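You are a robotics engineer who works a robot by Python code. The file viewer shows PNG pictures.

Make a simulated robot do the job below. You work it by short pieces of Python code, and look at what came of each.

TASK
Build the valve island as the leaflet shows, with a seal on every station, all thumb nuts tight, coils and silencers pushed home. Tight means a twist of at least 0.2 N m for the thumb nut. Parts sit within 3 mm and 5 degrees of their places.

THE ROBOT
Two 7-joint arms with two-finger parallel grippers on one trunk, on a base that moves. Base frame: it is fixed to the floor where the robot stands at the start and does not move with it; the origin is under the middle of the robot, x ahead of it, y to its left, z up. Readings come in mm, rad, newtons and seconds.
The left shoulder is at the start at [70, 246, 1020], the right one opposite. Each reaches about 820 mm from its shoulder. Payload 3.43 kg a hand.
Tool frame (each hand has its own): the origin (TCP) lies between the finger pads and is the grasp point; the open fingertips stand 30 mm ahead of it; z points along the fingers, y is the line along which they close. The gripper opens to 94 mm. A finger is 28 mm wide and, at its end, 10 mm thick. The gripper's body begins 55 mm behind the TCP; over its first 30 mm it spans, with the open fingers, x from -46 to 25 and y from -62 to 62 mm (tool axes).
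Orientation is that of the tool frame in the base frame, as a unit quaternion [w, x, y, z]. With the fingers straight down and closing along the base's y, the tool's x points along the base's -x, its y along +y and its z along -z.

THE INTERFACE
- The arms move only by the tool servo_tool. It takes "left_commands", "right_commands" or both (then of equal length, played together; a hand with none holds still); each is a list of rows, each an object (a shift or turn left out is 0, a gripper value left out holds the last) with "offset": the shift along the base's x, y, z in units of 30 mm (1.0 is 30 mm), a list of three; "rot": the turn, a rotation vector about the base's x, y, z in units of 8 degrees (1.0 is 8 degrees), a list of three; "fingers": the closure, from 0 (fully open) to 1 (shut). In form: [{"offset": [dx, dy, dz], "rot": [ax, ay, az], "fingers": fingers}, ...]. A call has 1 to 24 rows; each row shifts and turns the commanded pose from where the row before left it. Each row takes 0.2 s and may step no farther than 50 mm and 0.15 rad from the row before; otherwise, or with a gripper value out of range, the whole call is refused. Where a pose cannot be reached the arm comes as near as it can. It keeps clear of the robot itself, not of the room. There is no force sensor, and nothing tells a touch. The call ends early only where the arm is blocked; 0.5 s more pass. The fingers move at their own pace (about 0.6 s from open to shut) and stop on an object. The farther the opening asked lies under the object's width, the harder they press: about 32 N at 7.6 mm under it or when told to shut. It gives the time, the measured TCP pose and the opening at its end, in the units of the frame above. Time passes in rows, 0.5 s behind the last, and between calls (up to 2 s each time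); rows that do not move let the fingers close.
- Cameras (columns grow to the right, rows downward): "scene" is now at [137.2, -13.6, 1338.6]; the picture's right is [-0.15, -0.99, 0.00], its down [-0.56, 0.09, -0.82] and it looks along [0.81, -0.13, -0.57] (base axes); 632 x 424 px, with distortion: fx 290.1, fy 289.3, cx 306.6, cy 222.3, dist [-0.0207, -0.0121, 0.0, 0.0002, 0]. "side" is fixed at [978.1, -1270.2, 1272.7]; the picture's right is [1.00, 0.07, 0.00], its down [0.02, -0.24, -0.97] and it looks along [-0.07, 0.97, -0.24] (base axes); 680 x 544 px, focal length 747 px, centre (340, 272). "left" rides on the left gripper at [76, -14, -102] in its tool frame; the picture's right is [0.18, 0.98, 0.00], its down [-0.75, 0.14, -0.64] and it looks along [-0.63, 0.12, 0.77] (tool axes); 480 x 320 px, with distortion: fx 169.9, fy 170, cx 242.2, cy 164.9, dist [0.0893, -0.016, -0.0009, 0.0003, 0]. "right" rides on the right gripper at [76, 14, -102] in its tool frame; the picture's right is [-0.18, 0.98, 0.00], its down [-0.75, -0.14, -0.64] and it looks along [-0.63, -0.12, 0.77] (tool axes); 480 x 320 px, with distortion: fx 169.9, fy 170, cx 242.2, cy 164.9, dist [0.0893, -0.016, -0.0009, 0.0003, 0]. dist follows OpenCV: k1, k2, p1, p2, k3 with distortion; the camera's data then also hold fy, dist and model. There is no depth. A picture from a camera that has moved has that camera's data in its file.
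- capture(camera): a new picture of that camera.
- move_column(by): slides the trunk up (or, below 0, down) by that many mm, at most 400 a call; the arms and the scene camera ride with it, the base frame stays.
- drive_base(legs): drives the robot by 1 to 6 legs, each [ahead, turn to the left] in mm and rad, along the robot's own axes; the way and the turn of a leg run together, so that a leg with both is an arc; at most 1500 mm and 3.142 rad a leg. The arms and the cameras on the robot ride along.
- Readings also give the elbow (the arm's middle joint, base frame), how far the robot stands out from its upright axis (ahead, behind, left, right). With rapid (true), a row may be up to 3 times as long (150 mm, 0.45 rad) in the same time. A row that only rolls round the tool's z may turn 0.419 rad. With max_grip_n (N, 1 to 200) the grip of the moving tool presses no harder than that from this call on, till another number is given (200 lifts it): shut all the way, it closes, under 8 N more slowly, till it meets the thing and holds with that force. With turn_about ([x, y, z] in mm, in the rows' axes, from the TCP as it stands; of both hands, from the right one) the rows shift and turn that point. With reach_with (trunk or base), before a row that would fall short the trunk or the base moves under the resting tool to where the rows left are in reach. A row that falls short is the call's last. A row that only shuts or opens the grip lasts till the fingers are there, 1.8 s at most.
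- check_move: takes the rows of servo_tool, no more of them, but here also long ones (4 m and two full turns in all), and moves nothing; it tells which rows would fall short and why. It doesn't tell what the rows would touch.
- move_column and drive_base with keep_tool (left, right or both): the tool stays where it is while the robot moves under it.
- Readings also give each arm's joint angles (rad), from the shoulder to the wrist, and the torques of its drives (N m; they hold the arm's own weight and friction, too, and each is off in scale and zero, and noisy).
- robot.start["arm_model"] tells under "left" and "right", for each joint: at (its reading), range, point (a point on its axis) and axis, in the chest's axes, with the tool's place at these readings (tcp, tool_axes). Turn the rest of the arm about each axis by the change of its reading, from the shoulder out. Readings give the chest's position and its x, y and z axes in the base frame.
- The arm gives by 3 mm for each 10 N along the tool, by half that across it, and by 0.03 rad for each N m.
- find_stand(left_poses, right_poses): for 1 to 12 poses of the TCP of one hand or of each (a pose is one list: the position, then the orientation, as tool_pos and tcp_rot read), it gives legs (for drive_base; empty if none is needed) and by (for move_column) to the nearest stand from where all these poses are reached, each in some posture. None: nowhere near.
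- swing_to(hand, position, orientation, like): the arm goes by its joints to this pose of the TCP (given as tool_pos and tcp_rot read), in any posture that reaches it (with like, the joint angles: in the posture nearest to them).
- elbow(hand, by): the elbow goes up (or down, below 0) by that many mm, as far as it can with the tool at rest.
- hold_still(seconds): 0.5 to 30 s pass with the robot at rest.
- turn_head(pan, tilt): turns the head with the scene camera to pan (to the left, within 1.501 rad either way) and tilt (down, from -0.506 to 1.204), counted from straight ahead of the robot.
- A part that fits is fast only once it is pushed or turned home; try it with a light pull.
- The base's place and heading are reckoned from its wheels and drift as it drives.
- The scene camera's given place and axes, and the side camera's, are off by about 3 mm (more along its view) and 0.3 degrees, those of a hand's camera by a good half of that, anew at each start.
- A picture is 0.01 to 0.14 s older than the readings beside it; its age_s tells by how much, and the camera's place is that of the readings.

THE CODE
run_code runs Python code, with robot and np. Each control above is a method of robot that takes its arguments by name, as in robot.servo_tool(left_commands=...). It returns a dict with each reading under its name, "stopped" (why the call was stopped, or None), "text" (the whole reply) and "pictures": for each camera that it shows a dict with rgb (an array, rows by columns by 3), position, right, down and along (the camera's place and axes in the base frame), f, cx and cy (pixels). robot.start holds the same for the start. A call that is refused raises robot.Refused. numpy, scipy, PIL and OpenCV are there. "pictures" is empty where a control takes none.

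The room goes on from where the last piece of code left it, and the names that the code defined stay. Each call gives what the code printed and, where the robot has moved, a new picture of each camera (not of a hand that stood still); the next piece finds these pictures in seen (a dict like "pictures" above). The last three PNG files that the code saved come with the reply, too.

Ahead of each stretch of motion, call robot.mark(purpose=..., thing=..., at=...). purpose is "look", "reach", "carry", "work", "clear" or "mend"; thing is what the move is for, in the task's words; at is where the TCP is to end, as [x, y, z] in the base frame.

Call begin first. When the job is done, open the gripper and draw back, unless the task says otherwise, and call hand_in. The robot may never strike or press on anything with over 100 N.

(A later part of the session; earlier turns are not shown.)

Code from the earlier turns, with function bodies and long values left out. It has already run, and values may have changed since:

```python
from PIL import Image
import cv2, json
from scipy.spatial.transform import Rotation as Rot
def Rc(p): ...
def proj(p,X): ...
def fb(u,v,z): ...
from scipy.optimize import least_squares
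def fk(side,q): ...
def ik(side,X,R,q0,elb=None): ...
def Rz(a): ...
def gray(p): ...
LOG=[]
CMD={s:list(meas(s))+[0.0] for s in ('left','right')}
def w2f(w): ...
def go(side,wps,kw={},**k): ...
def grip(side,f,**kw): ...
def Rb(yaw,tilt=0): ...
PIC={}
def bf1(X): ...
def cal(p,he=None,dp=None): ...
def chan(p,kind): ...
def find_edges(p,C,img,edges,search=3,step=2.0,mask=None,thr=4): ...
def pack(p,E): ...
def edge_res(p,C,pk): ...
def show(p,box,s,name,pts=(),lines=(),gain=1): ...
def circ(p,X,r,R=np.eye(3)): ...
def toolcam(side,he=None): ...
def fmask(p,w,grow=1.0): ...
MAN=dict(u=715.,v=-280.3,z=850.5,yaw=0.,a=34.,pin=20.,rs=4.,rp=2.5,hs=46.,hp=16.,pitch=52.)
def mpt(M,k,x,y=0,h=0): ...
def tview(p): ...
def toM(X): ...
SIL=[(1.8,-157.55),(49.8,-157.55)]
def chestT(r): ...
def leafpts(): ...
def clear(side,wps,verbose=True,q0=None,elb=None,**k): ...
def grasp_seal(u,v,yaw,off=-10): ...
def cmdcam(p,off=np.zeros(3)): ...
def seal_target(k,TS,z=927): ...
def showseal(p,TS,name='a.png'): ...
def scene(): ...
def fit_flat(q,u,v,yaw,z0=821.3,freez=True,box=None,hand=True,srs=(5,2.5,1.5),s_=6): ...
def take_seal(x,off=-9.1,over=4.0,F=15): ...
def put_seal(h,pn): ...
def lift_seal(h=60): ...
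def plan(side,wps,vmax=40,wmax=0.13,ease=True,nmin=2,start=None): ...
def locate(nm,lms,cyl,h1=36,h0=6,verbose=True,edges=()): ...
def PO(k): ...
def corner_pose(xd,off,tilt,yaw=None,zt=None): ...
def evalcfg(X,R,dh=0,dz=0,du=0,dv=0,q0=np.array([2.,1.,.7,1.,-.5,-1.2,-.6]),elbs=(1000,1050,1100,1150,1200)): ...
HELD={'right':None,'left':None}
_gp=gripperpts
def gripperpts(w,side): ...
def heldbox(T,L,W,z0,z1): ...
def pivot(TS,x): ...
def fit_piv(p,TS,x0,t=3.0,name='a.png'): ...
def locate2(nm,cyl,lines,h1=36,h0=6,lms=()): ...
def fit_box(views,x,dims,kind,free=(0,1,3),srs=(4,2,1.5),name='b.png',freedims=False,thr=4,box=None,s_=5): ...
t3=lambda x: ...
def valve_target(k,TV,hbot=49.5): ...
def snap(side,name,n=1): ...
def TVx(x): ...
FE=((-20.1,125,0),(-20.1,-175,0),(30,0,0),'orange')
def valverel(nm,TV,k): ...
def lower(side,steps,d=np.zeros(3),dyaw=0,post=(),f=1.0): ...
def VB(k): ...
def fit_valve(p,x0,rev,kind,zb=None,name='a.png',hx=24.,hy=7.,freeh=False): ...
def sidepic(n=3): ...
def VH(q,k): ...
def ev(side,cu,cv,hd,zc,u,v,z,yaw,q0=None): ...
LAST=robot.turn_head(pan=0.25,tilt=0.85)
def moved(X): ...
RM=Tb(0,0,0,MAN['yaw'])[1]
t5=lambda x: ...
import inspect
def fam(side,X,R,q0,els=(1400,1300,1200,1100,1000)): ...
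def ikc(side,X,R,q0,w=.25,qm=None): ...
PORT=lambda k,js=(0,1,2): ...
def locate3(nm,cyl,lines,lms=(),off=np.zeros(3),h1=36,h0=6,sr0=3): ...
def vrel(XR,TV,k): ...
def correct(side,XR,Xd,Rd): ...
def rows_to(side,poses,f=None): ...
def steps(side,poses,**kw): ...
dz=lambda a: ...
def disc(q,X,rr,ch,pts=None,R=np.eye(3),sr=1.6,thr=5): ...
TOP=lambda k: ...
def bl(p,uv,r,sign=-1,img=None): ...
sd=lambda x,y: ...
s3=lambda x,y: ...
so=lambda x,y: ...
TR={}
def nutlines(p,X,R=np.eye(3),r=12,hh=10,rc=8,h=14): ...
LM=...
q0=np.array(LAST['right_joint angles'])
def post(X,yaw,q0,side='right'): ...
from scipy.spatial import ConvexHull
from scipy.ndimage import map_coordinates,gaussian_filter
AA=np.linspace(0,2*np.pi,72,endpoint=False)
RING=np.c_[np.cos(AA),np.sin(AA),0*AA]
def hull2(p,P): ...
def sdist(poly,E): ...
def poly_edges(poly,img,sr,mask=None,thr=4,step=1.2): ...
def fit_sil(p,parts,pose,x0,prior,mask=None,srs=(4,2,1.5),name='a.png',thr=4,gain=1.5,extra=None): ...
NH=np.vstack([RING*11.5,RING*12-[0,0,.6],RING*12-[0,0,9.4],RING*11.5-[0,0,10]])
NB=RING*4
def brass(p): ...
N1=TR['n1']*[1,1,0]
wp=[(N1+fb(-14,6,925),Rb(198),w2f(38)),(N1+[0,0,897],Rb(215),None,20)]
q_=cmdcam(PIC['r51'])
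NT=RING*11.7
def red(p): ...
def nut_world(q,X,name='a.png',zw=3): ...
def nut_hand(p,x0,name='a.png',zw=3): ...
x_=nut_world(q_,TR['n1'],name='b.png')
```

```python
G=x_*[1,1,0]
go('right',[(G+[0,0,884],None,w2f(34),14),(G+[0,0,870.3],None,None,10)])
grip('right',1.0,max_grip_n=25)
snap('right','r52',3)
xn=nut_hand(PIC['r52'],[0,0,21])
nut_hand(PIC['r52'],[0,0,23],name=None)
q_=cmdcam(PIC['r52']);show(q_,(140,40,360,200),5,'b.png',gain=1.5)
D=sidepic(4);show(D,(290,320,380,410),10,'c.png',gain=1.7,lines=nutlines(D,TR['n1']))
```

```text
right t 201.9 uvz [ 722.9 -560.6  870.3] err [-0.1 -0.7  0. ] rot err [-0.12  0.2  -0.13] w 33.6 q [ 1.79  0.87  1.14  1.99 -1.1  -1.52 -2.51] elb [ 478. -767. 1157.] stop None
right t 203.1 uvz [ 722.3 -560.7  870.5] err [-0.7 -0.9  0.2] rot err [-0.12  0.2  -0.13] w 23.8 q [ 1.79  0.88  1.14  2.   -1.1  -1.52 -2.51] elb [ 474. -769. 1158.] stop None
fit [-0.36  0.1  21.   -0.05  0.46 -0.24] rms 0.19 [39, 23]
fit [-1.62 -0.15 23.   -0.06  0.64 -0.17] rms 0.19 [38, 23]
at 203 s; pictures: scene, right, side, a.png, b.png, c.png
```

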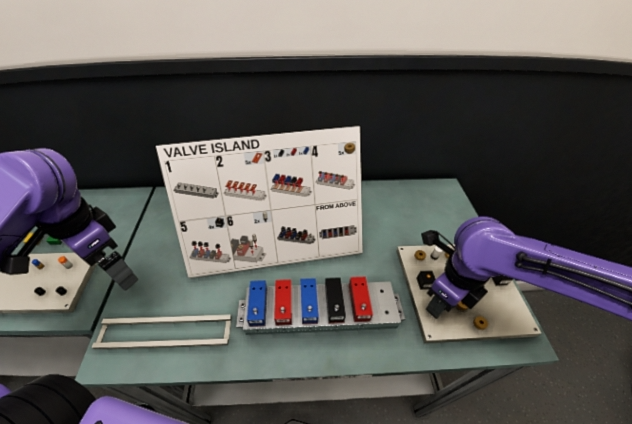

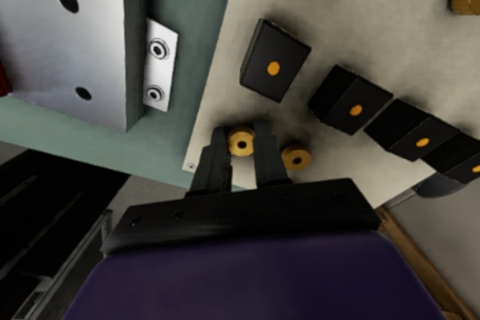

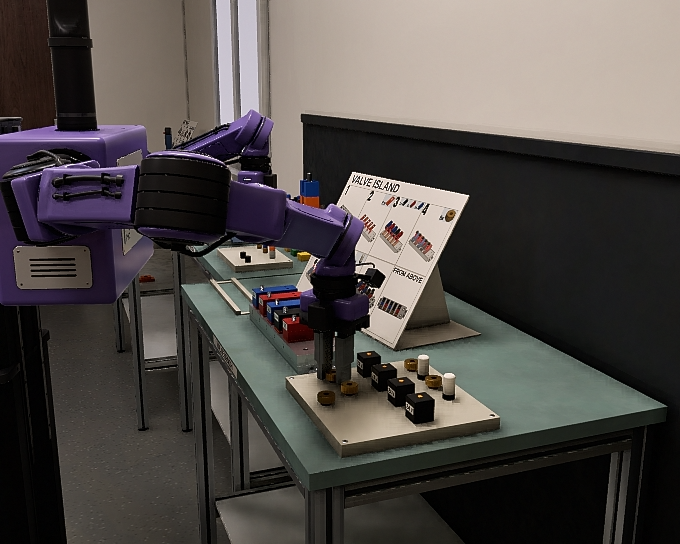

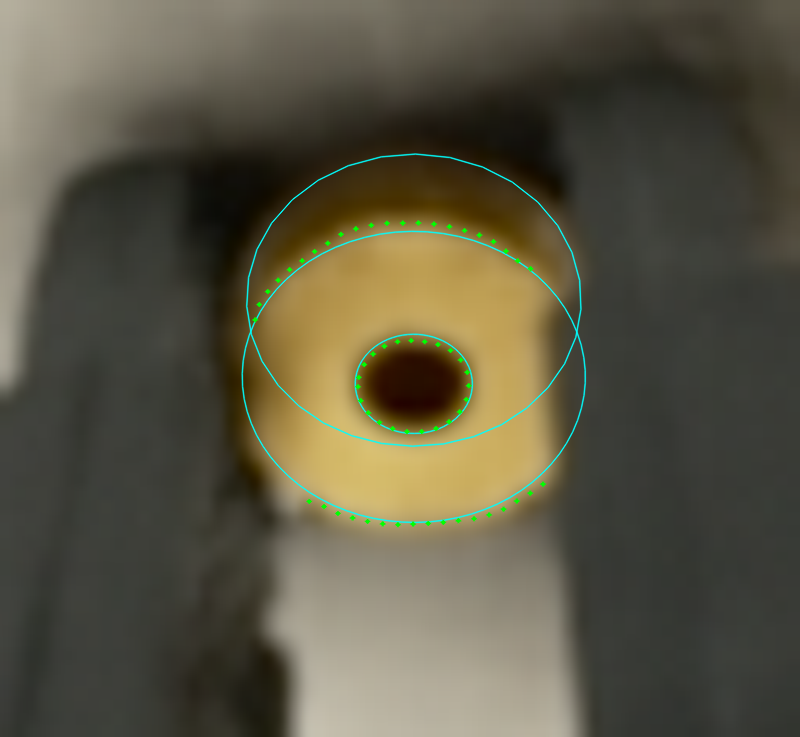

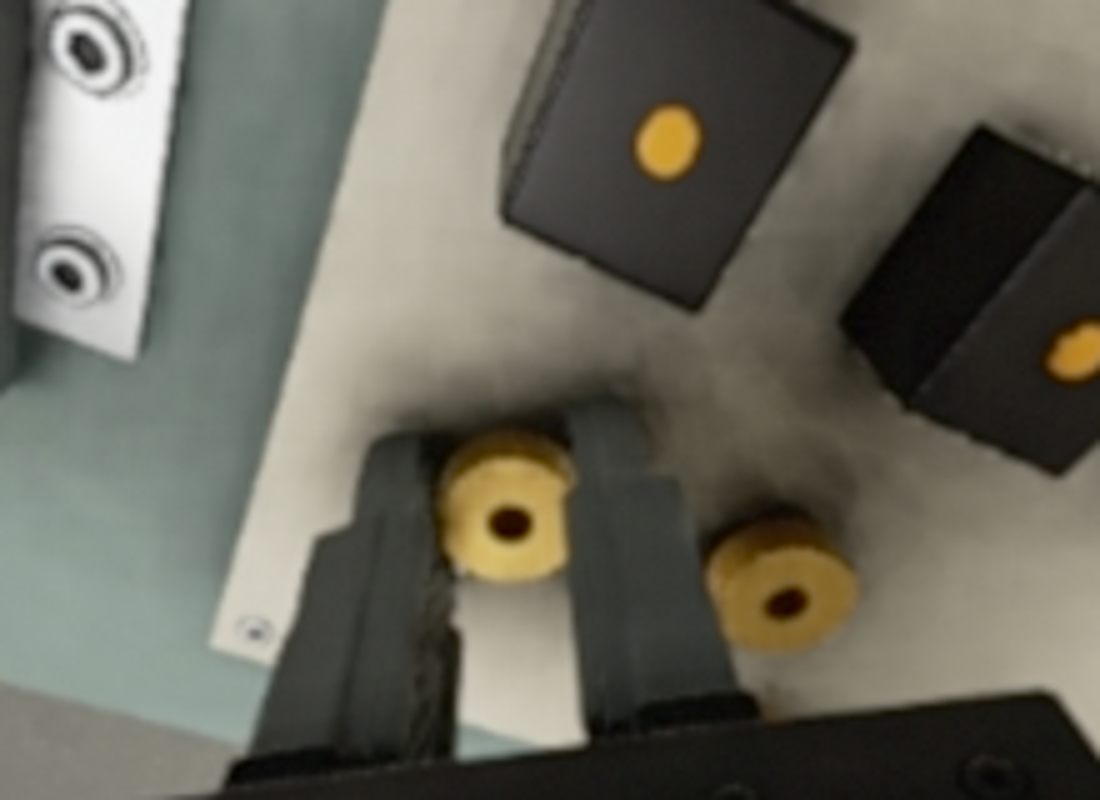

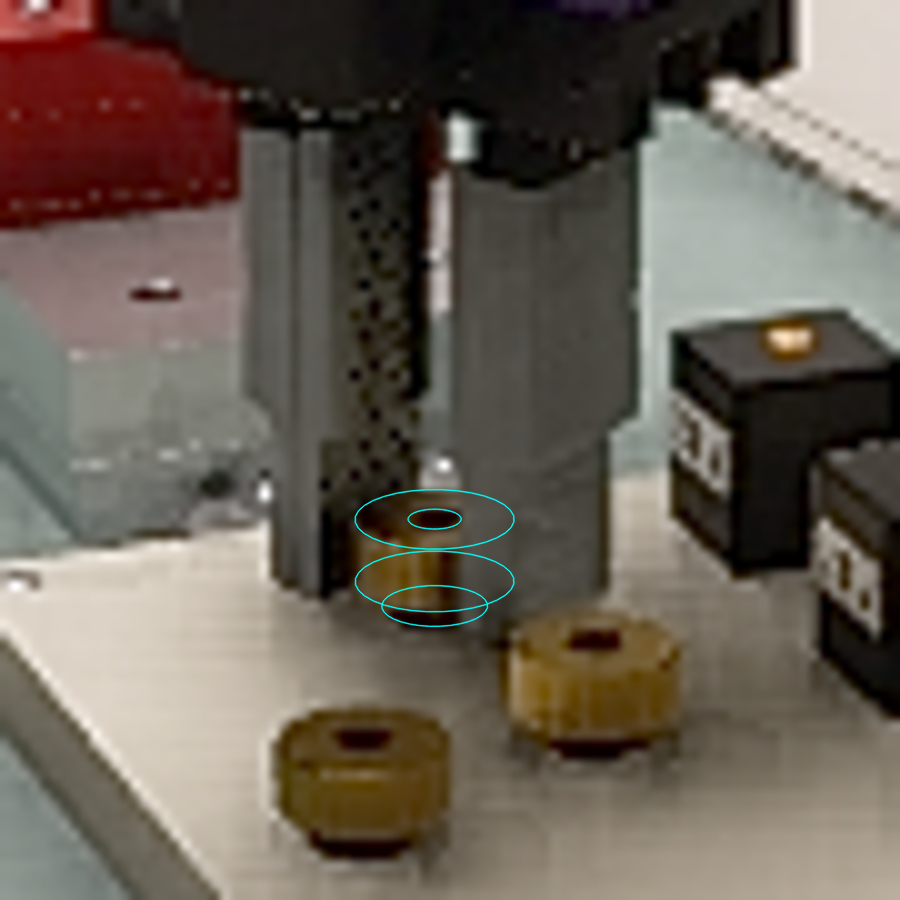

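```python
HELD['right']=None
YS=243
Rt=Rb(YS);xn3=np.array([xn[0],xn[1],35.]);Xt=mpt(MAN,5,0,0,48)-Rt@xn3+fb(.6,.8,0);print(bf1(Xt))
wp=[(G+[0,0,905],None,None,22),(fb(716,-490,944),Rb(228),None),(Xt+fb(0,-12,10),Rb(241),None),(Xt,Rt,None,14)]
clear('right',wp,vmax=36)
robot.mark(purpose='carry',thing='thumb nut to the stud of station 5',at=(Xt-[0,0,10]).tolist())
go('right',wp,vmax=36)
snap('right','r53',3)
xn=nut_hand(PIC['r53'],[0,0,21])
CH=lambda k:[(k,50,7,2.6,33),(k,50,-7,2.6,33)]
q_=cmdcam(PIC['r53'],fb(-.6,-.8,0));show(q_,(60,0,420,200),3.2,'b.png',pts=proj(q_,LM),gain=1.3)
D=sidepic(4);show(D,(250,270,330,350),12,'c.png',gain=1.7,lines=nutlines(D,mpt(MAN,5,0,0,62))+[circ(D,mpt(MAN,5,0,0,42),4),circ(D,mpt(MAN,5,0,0,33),4)])
```

```text
[ 712.2 -395.8  931.8]
n 9 grip/wrist/forearm-leaflet, wall: [155. 239. 247. 345.] at [0 8 8 0] ik err 0.0 q [ 1.85  0.46  1.31  1.99 -0.92 -1.61 -2.57] elb [ 563. -689. 1192.]
right t 205.4 uvz [ 711.9 -395.6  931.9] err [-0.3  0.2  0.1] rot err [-0.24  0.08 -0.23] w 23.8 q [ 1.84  0.46  1.3   2.   -0.93 -1.61 -2.57] elb [ 564. -689. 1192.] stop None
fit [-0.48  0.15 21.   -0.02  0.47 -0.33] rms 0.35 [35, 23]
at 205 s; pictures: scene, right, side, a.png, b.png, c.png
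```

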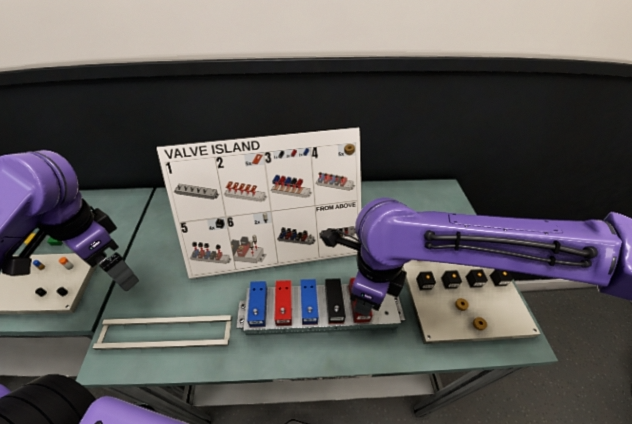

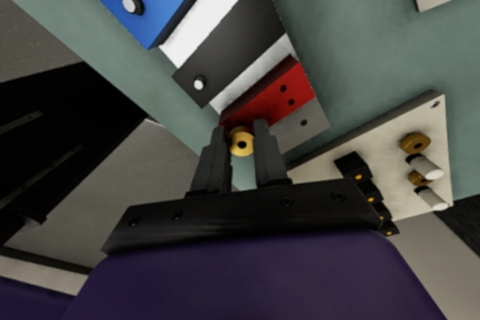

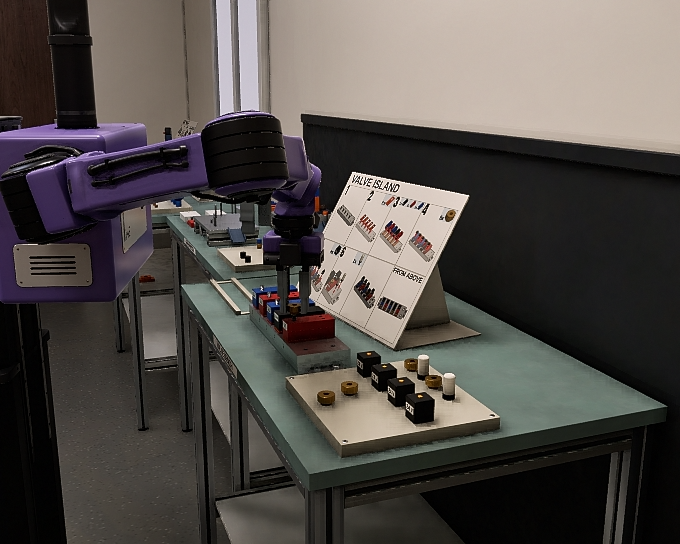

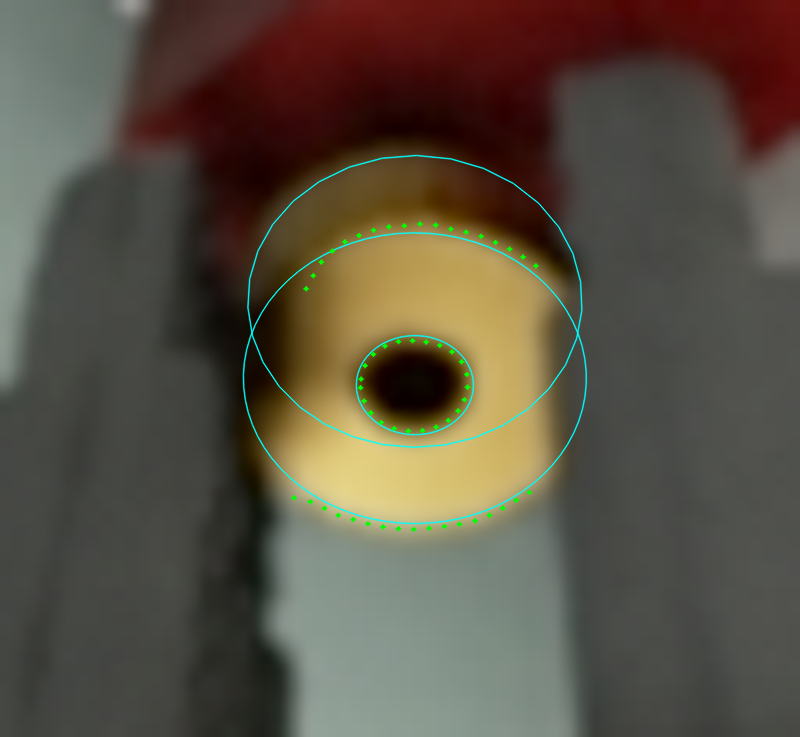

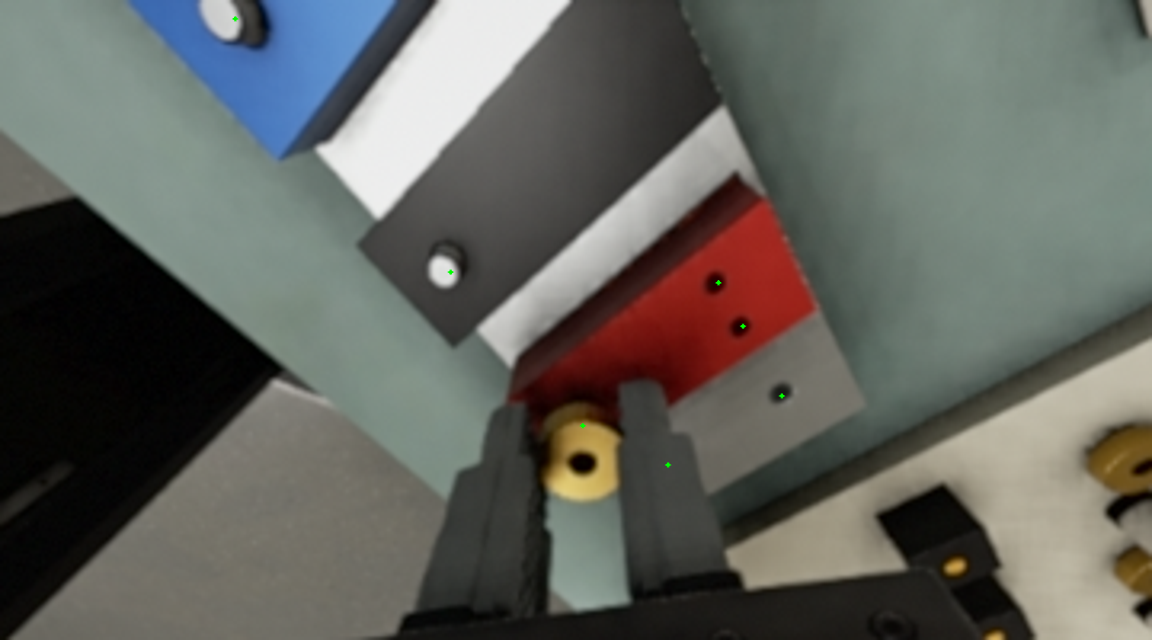

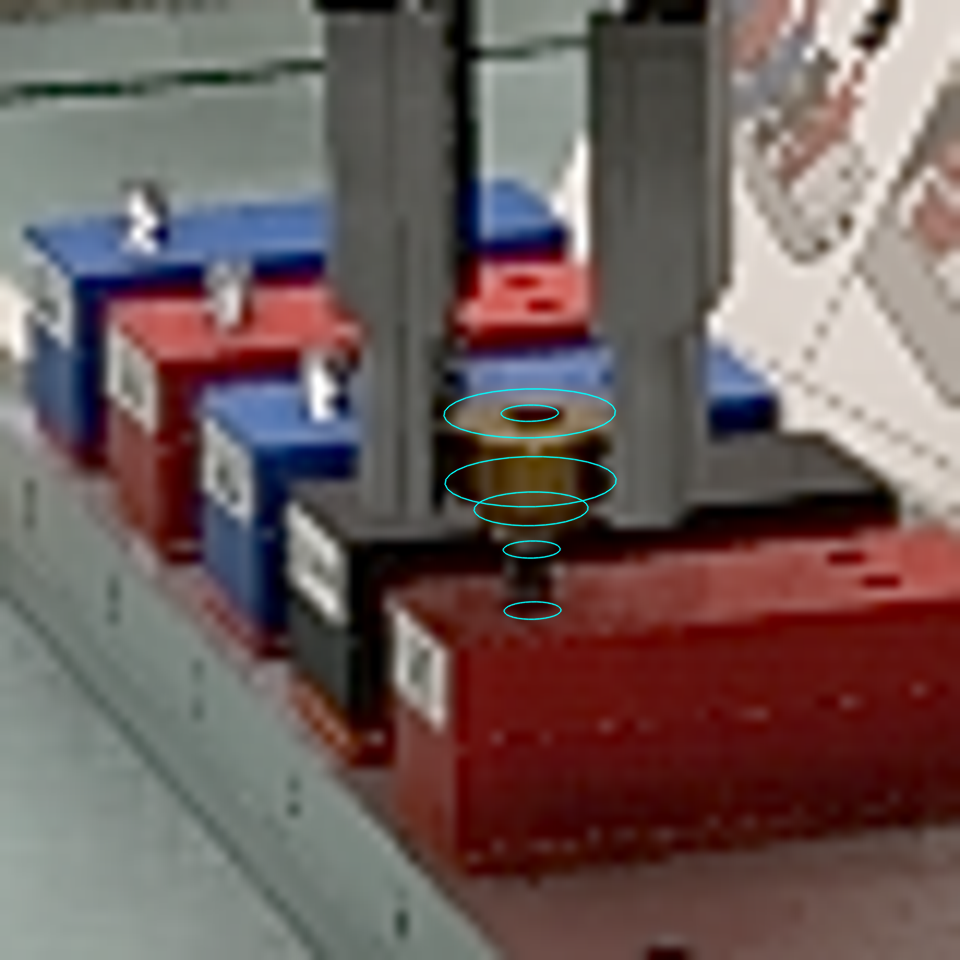

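```python
def locate5(nm,lms,lines=(),off=np.zeros(3),name='b.png',sp=1.0,sr_=.0025,rot=np.zeros(3),box=(60,0,420,200)):
    """lms: (X, radius, kind) kind: hole / top / bore"""
    p=PIC[nm];q0=cmdcam(p,off);m=fmask(p,p['w']);d=np.r_[0,0,0,rot].astype(float);gr=gray(p);mx=p['rgb'].astype(float).max(2)
    def cam(d):
        q=dict(q0);q['position']=q0['position']+d[:3];q['right'],q['down'],q['along']=Rc(q0)@Rot.from_rotvec(d[3:]).as_matrix().T;return q
    for it,sr in enumerate((5,2.5,1.5)):
        q=cam(d);pts=[];LX=[];LP=[];LL=[];WW=[]
        for lm in lms:
            X,rr,kind=lm[:3];c0=proj(q,X)[0]
            if (X-q['position'])@q['along']<30 or not(6<c0[0]<474 and 5<c0[1]<314) or m[int(c0[1]),int(c0[0])]: continue
            img=p['rgb'].astype(float).min(2) if kind=='top' else -mx
            H=hull2(q,X+RING*rr);sh=np.zeros(2)
            if it==0:
                k=np.zeros((61,61),np.uint8);cv2.fillConvexPoly(k,np.round((H-c0+30)*16).astype(np.int32),1,8,4);k2=cv2.dilate(k,np.ones((5,5),np.uint8))-k
                sc=cv2.filter2D(img,-1,k/k.sum()-k2/k2.sum());xi,yi=np.round(c0).astype(int);y0=max(0,yi-sr)
                W=sc[y0:yi+sr+1,xi-sr:xi+sr+1];j=np.unravel_index(W.argmax(),W.shape);sh=np.array([xi-sr+j[1],y0+j[0]])-c0
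            for j in range(2):
                E=poly_edges(H+sh,img,1.6,m,3,step=.7)
                if len(E)<10: break
                s=least_squares(lambda x:np.r_[sdist(H+x[:2],E)-x[2],x[2]*.3],np.r_[sh,0],loss='soft_l1',f_scale=.2);sh=s.x[:2]
            if len(E)<10: continue
            LX.append(X);LP.append(c0+sh);pts+=list(E);WW.append(lm[3] if len(lm)>3 else 1.)
        if it>0:
          for A,B,Cn,ch in lines:
            C=np.array([mpt(MAN,3,*A),mpt(MAN,3,*B),mpt(MAN,3,*Cn)]);E=find_edges(q,C,chan(p,ch),[(0,1)],sr,mask=m,thr=4)
            if len(E)>3: LL.append((C,pack(q,E)));pts+=[e[2] for e in E]
        def f(d):
            q=cam(d);res=[((proj(q,LX)-np.array(LP))*np.array(WW)[:,None]).ravel()/.25,d[:3]/sp,(d[3:]-rot)/sr_]
            for C,pk in LL: res.append(edge_res(q,C,pk)/1.2)
            return np.concatenate(res)
        s=least_squares(f,d,loss='soft_l1',f_scale=1.5,x_scale='jac');d=s.x
    q=cam(d);T=cal(toolcam(p['side']));Rt=Rc(q).T@Rc(T);Xt=q['position']-Rt@T['position']
    print(nm,'true-cmd',bf1(Xt-p['cmd'][0]),'rot',np.degrees(RM.T@d[3:]).round(2),'res px',(proj(q,LX)-np.array(LP)).round(1).tolist())
    if name: show(q,box,3.2,name,pts,[circ(q,l[0],l[1]) for l in lms if (l[0]-q['position'])@q['along']>30],1.3)
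    return q,(Xt,Rt)
ST=lambda k:(mpt(MAN,k,0,0,42),3.3,'top')
HO=lambda k:[(mpt(MAN,k,50,y,33),2.5,'hole',.4) for y in (7,-7)]
SL=[(mpt(MAN,3,*s_),3.3,'hole') for s_ in SIL]
q_,XR=locate5('r53',[ST(3),ST(4)]+HO(5)+SL[1:],off=fb(-.4,0,0))
def nrel(XR,xn,k):
    h=toM(XR[0]+XR[1]@np.array([xn[0],xn[1],xn[2]+14]))-toM(mpt(MAN,k,0));print('nut bottom rel. stud',h.round(2));return h
h=nrel(XR,xn,5)
```

```text
r53 true-cmd [ 0.  -1.8 -1.1] rot [-0.14  0.03 -0.17] res px [[0.2, -0.1], [-0.0, -0.5], [-0.1, -0.5], [-0.2, 0.6]]
nut bottom rel. stud [ 0.6  -1.23 46.87]
at 205 s; pictures: b.png
```

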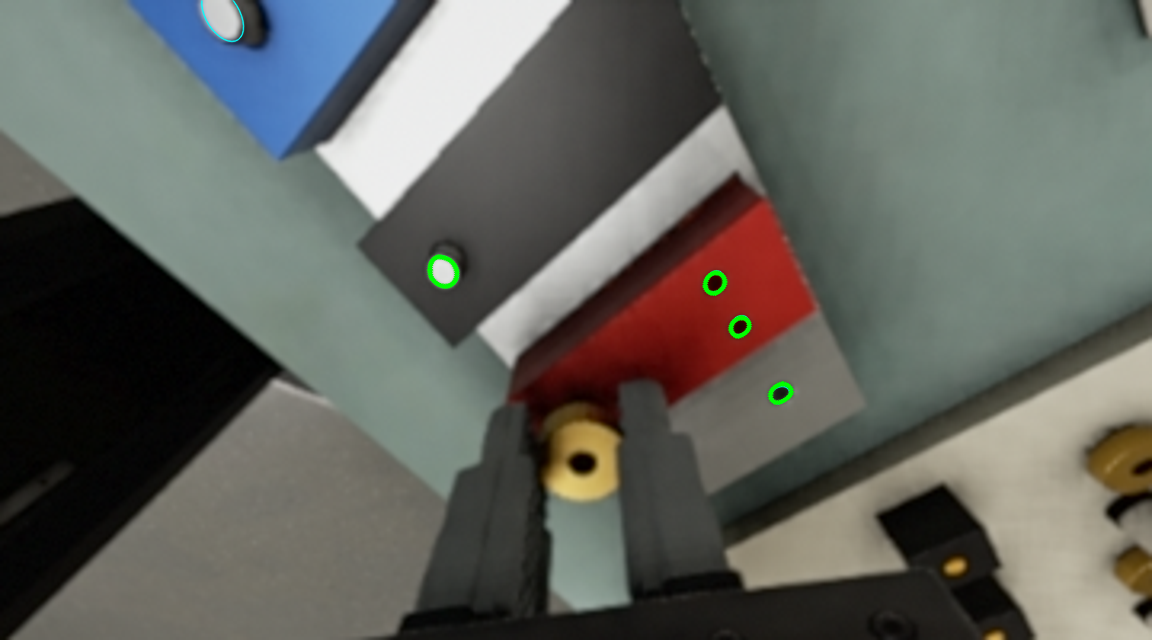

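```python
src=inspect.getsource(locate5).replace('6<c0[0]<474 and 5<c0[1]<314','6<c0[0]<474 and 1<c0[1]<314');exec(src)
q_,XR=locate5('r53',[ST(3),ST(4)]+HO(5)+SL[1:],off=fb(-.4,0,0),name=None);h=nrel(XR,xn,5)
d=-(RM@np.array([h[0],h[1],0]))
lower('right',[1.5,3.5,2.5,2],d=d)
snap('right','r54',3)
xn2=nut_hand(PIC['r54'],[0,0,21])
q_,XR=locate5('r54',[ST(3),ST(4)]+HO(5)+SL[1:],off=fb(0,-1.8,0));h=nrel(XR,xn2,5)
print(LOG[-2]['right_joint torques'],LAST['right_joint torques'])
D=sidepic(4);show(D,(270,285,320,335),18,'c.png',gain=1.9,lines=nutlines(D,mpt(MAN,5,0,0,h[2]+14))[:2]+[circ(D,mpt(MAN,5,0,0,33),4)])
```

```text
r53 true-cmd [-0.1 -1.9 -1.8] rot [-0.22  0.02 -0.16] res px [[0.1, 0.0], [-0.0, -0.1], [0.1, -0.5], [0.1, -0.5], [-0.1, 0.6]]
nut bottom rel. stud [ 0.51 -1.41 46.25]
right t 206.4 uvz [ 712.2 -395.7  923.3] err [ 0.5 -1.3  1. ] rot err [-0.16  0.   -0.23] w 23.8 q [ 1.8   0.46  1.31  2.   -0.96 -1.61 -2.56] elb [ 567. -690. 1183.] stop None
fit [-0.43  0.17 21.    0.    0.51 -0.35] rms 0.29 [34, 23]
r54 true-cmd [ 0.  -2.2 -0.1] rot [-0.17  0.02 -0.2 ] res px [[0.1, -0.0], [-0.1, -0.1], [-0.0, -0.4], [0.1, -0.4], [-0.1, 0.7]]
nut bottom rel. stud [ 0.13 -0.23 38.4 ]
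[12.59, 0.39, 7.88, -1.28, -0.11, 0.0, -0.06] [12.32, -0.39, 6.95, 0.07, 0.22, 0.12, 0.04]
at 206 s; pictures: scene, right, side, a.png, b.png, c.png
```

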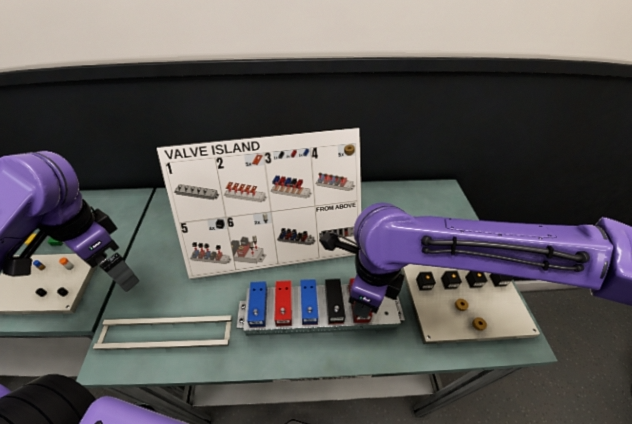

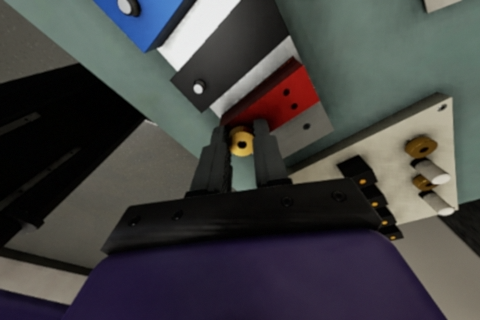

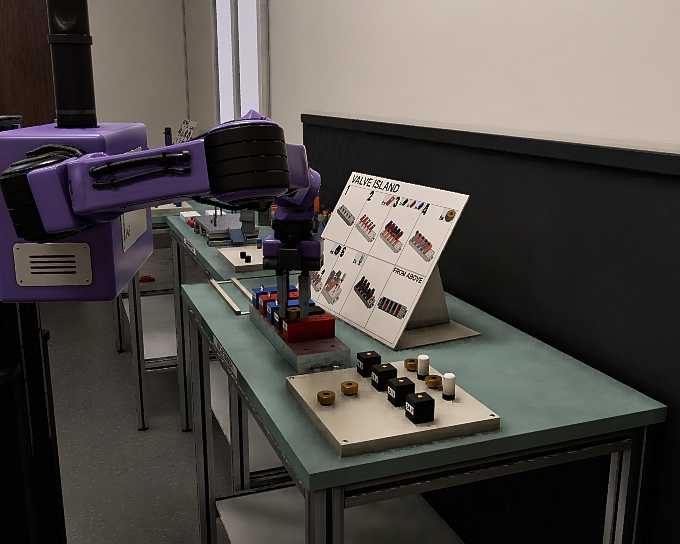

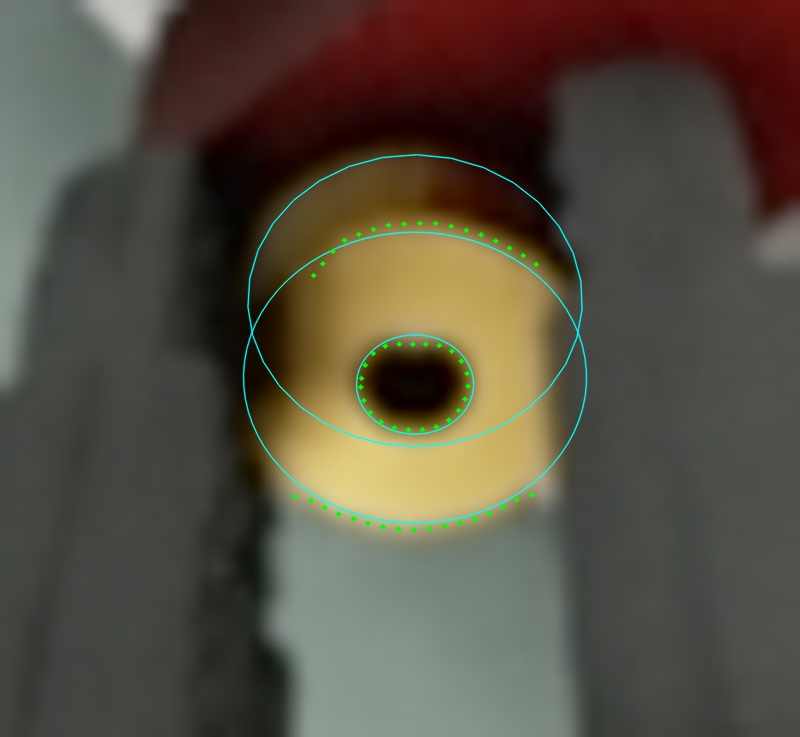

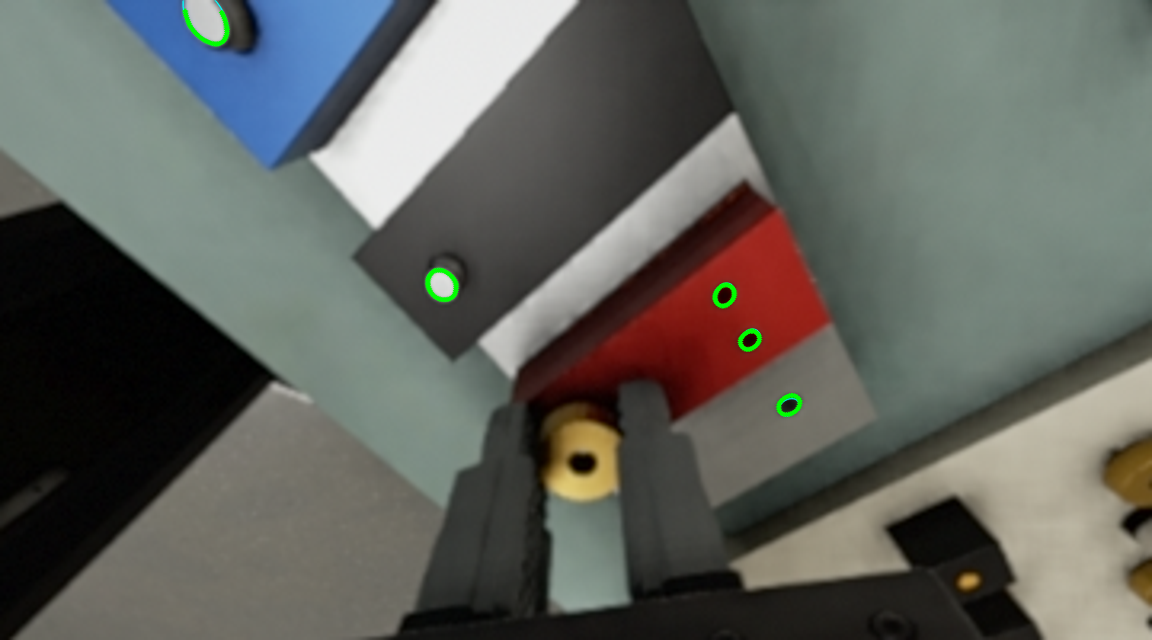

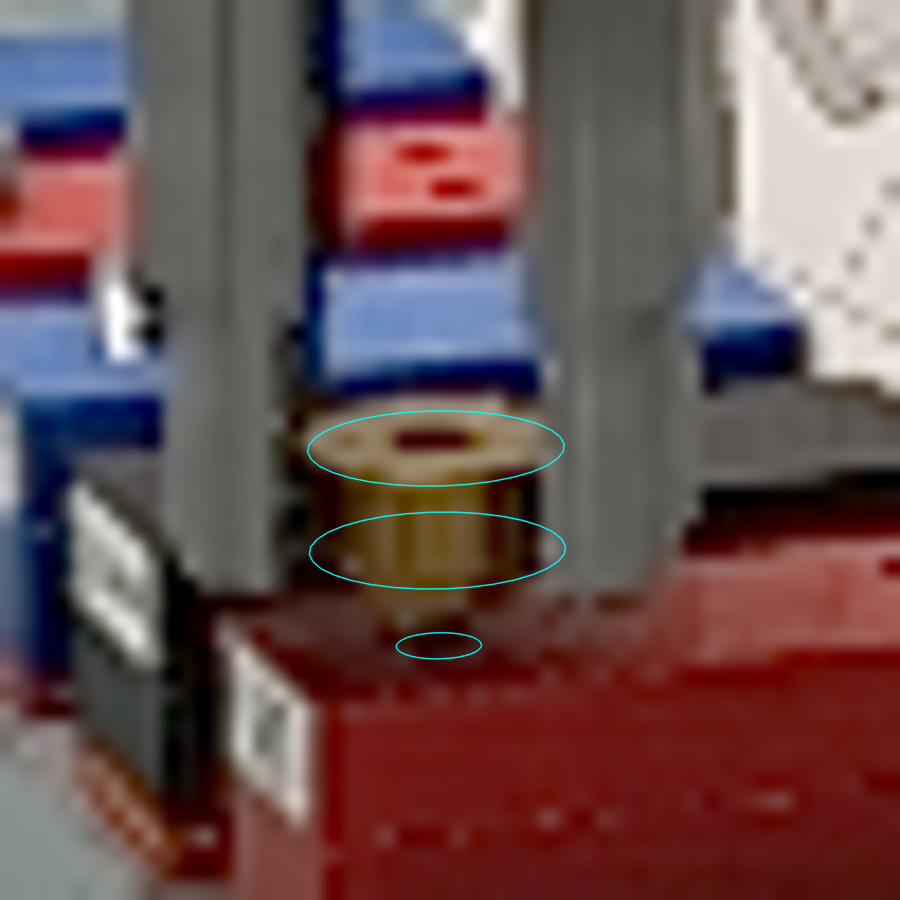

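```python
def Jac(side,L):
    C,Rc_=chestT(L);q=np.array(L[side+'_joint angles']);p,R,pts,ax=fk(side,q);pts=pts@Rc_.T;ax=ax@Rc_.T;p=Rc_@p
    return np.hstack([np.cross(ax,p-pts),ax])
def wrench(side,La,Lb):
    """force that the hand puts on the world, from the change of the torques"""
    J=Jac(side,Lb);J[:,:3]/=1000;dt=np.array(Lb[side+'_joint torques'])-La[side+'_joint torques'];w=1/np.array([.5,.5,.4,.4,.1,.1,.04])
    A=np.vstack([(J[:,[0,1,2,5]])*w[:,None]]);x=np.linalg.lstsq(A,dt*w,rcond=None)[0];return np.r_[bf1(x[:3]),x[3].round(2)]
Lh=LOG[-2];print(wrench('right',Lh,LAST))
robot.mark(purpose='work',thing='screw thumb nut on station 5 tight',at=(CMD['right'][0]-[0,0,5]).tolist())
def turn(side,angs,dzs,axis=None,drift=np.zeros(3),rapid=False,**kw):
    """clockwise by angs (rad per row) about the vertical through 'axis' (tool xy), sinking dzs per row"""
    X,R,f=CMD[side];X=X.copy();a=np.array([*(axis if axis is not None else (0,0)),0.]);P=X+R@a;poses=[];tot=sum(np.abs(angs)) or 1
    for an,dz_ in zip(angs,dzs):
        R=Rz(-an)@R;P=P-[0,0,dz_]+drift*abs(an)/tot;poses.append((P-R@a,R))
    if rapid: kw['rapid']=True
    return steps(side,poses,**kw)
turn('right',[0,.07]+[.145]*10,[1.5,.5]+[.05]*10,axis=xn[:2])
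print(LAST['right_joint torques'],wrench('right',Lh,LAST))
snap('right','r55',3)
xn2=nut_hand(PIC['r55'],[0,0,21])
q_,XR=locate5('r55',[ST(3),ST(4)]+HO(3)+HO(5)+SL,off=fb(0,-1.5,1));h=nrel(XR,xn2,5)
```

```text
[-2.1   0.3  -1.4  -0.09]
right t 209.3 uvz [ 712.1 -395.6  922.9] err [-0.1 -0.6  3.1] rot err [ 0.12 -0.23  0.06] w 23.8 q [ 2.06  0.38  1.08  2.   -0.87 -1.34 -1.2 ] elb [ 558. -669. 1246.] stop None
[11.1, 0.02, 5.72, -0.89, 0.28, 0.13, 0.0] [-1.4   0.2  -5.1  -0.08]
fit [ 1.57  0.13 21.    0.    0.02  0.  ] rms 0.14 [10, 0]
r55 true-cmd [-0.4 -1.8  1.8] rot [-0.06  0.04  0.07] res px [[0.5, -0.0], [-0.3, 0.0], [-0.1, 0.1], [-0.8, -0.2], [-0.8, -0.4], [0.1, 0.6], [-0.0, -0.1]]
nut bottom rel. stud [ 1.54 -0.6  37.8 ]
at 209 s; pictures: scene, right, side, a.png, b.png
```

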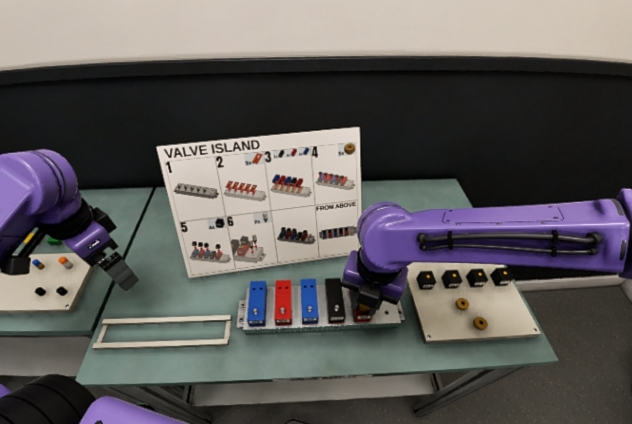

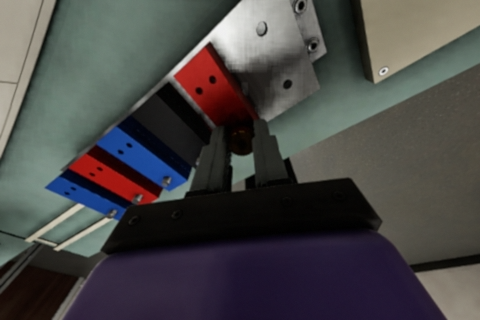

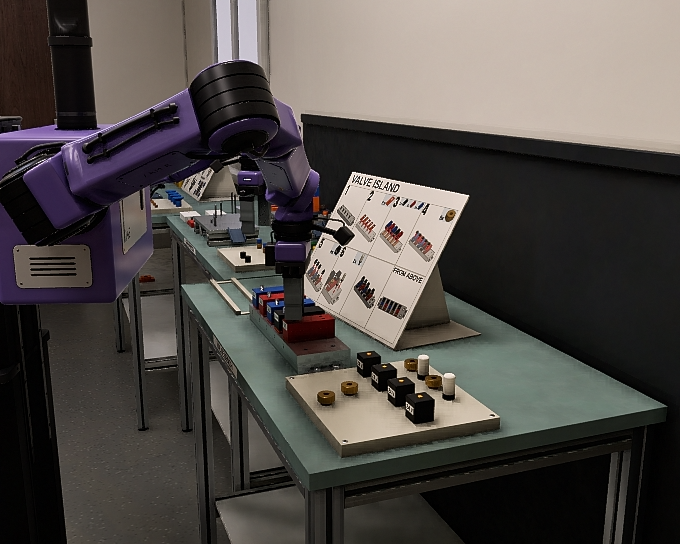

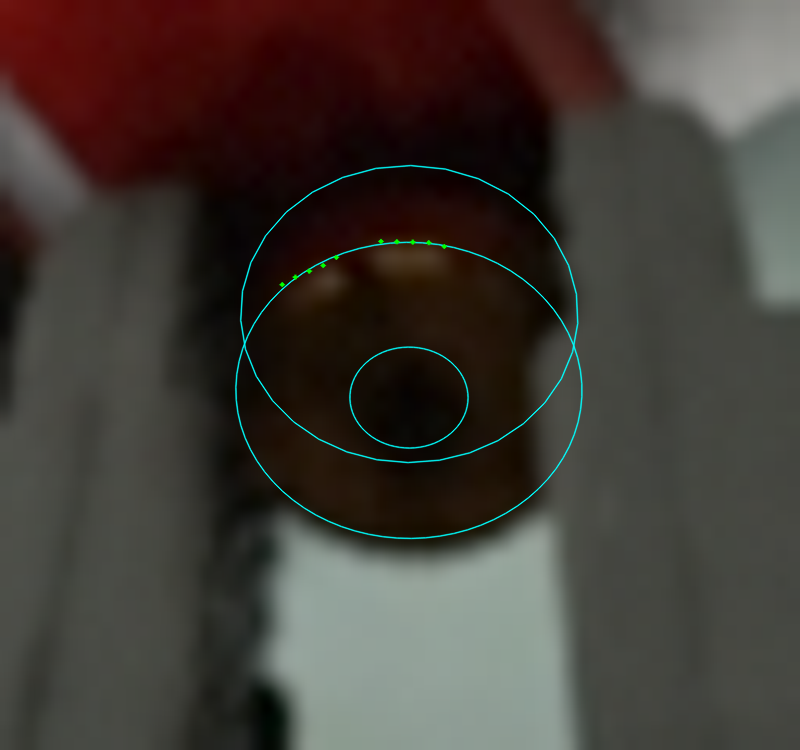

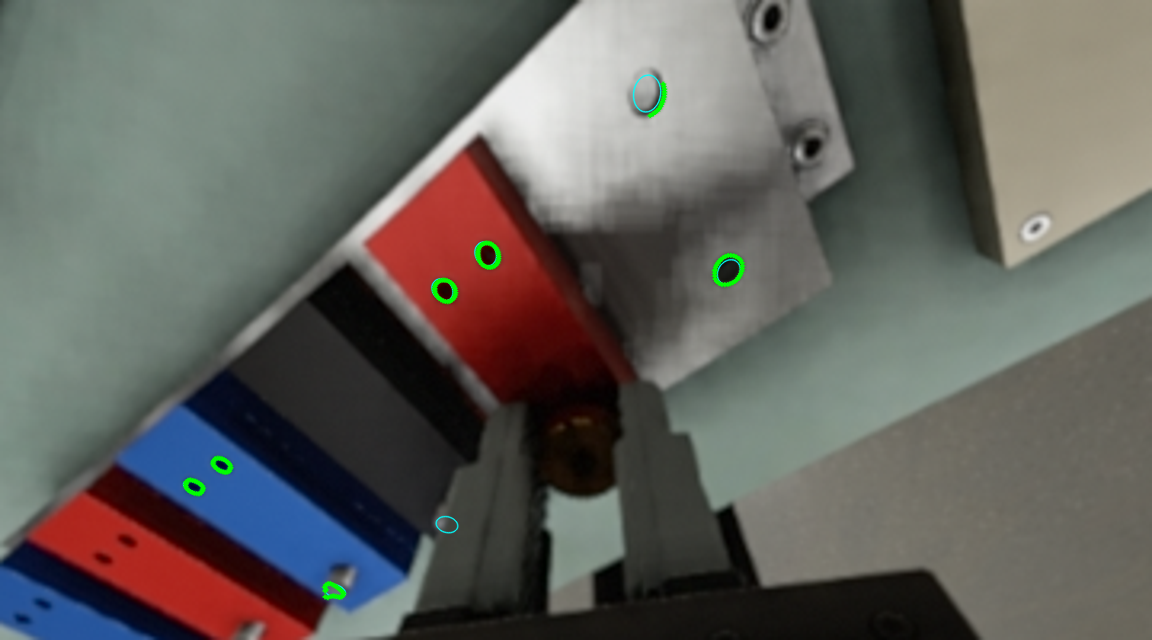

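```python
angs=[.15]+[.3]*12+[.2,.1]
turn('right',angs,[a*1.2/4.05 for a in angs],axis=xn[:2],rapid=True)
print(LAST['right_joint torques'],wrench('right',Lh,LAST))
snap('right','r56',3)
xn2=nut_hand(PIC['r56'],[0,0,21])
q_,XR=locate5('r56',[ST(3),ST(4),ST(2)]+HO(3)+HO(5)+SL,lines=[FE],off=fb(0,-1,1));h=nrel(XR,xn,5)
D=sidepic(4);show(D,(270,285,320,335),18,'c.png',gain=1.9,lines=nutlines(D,mpt(MAN,5,0,0,h[2]+14))[:2]+[circ(D,mpt(MAN,5,0,0,33),4)])
```

```text
right t 212.8 uvz [ 712.  -395.2  923. ] err [ 0.6 -0.7  4.4] rot err [-0.05 -0.1   0.03] w 23.8 q [ 2.65 -0.2   0.58  2.    0.   -0.74  1.98] elb [ 509. -489. 1363.] stop None
[8.42, 4.06, 0.61, -3.49, 0.1, 0.19, 0.01] [ 5.9  -5.7  -6.4  -0.22]
fit [-0.48  0.02 21.   -0.07  0.37  0.19] rms 0.26 [5, 23]
r56 true-cmd [-0.7 -1.7  4.8] rot [0.08 0.38 0.09] res px [[1.5, 0.3], [0.9, -0.7], [1.0, -0.7], [0.8, -0.1]]
nut bottom rel. stud [-0.88  0.42 39.56]
at 213 s; pictures: scene, right, side, a.png, b.png, c.png
```

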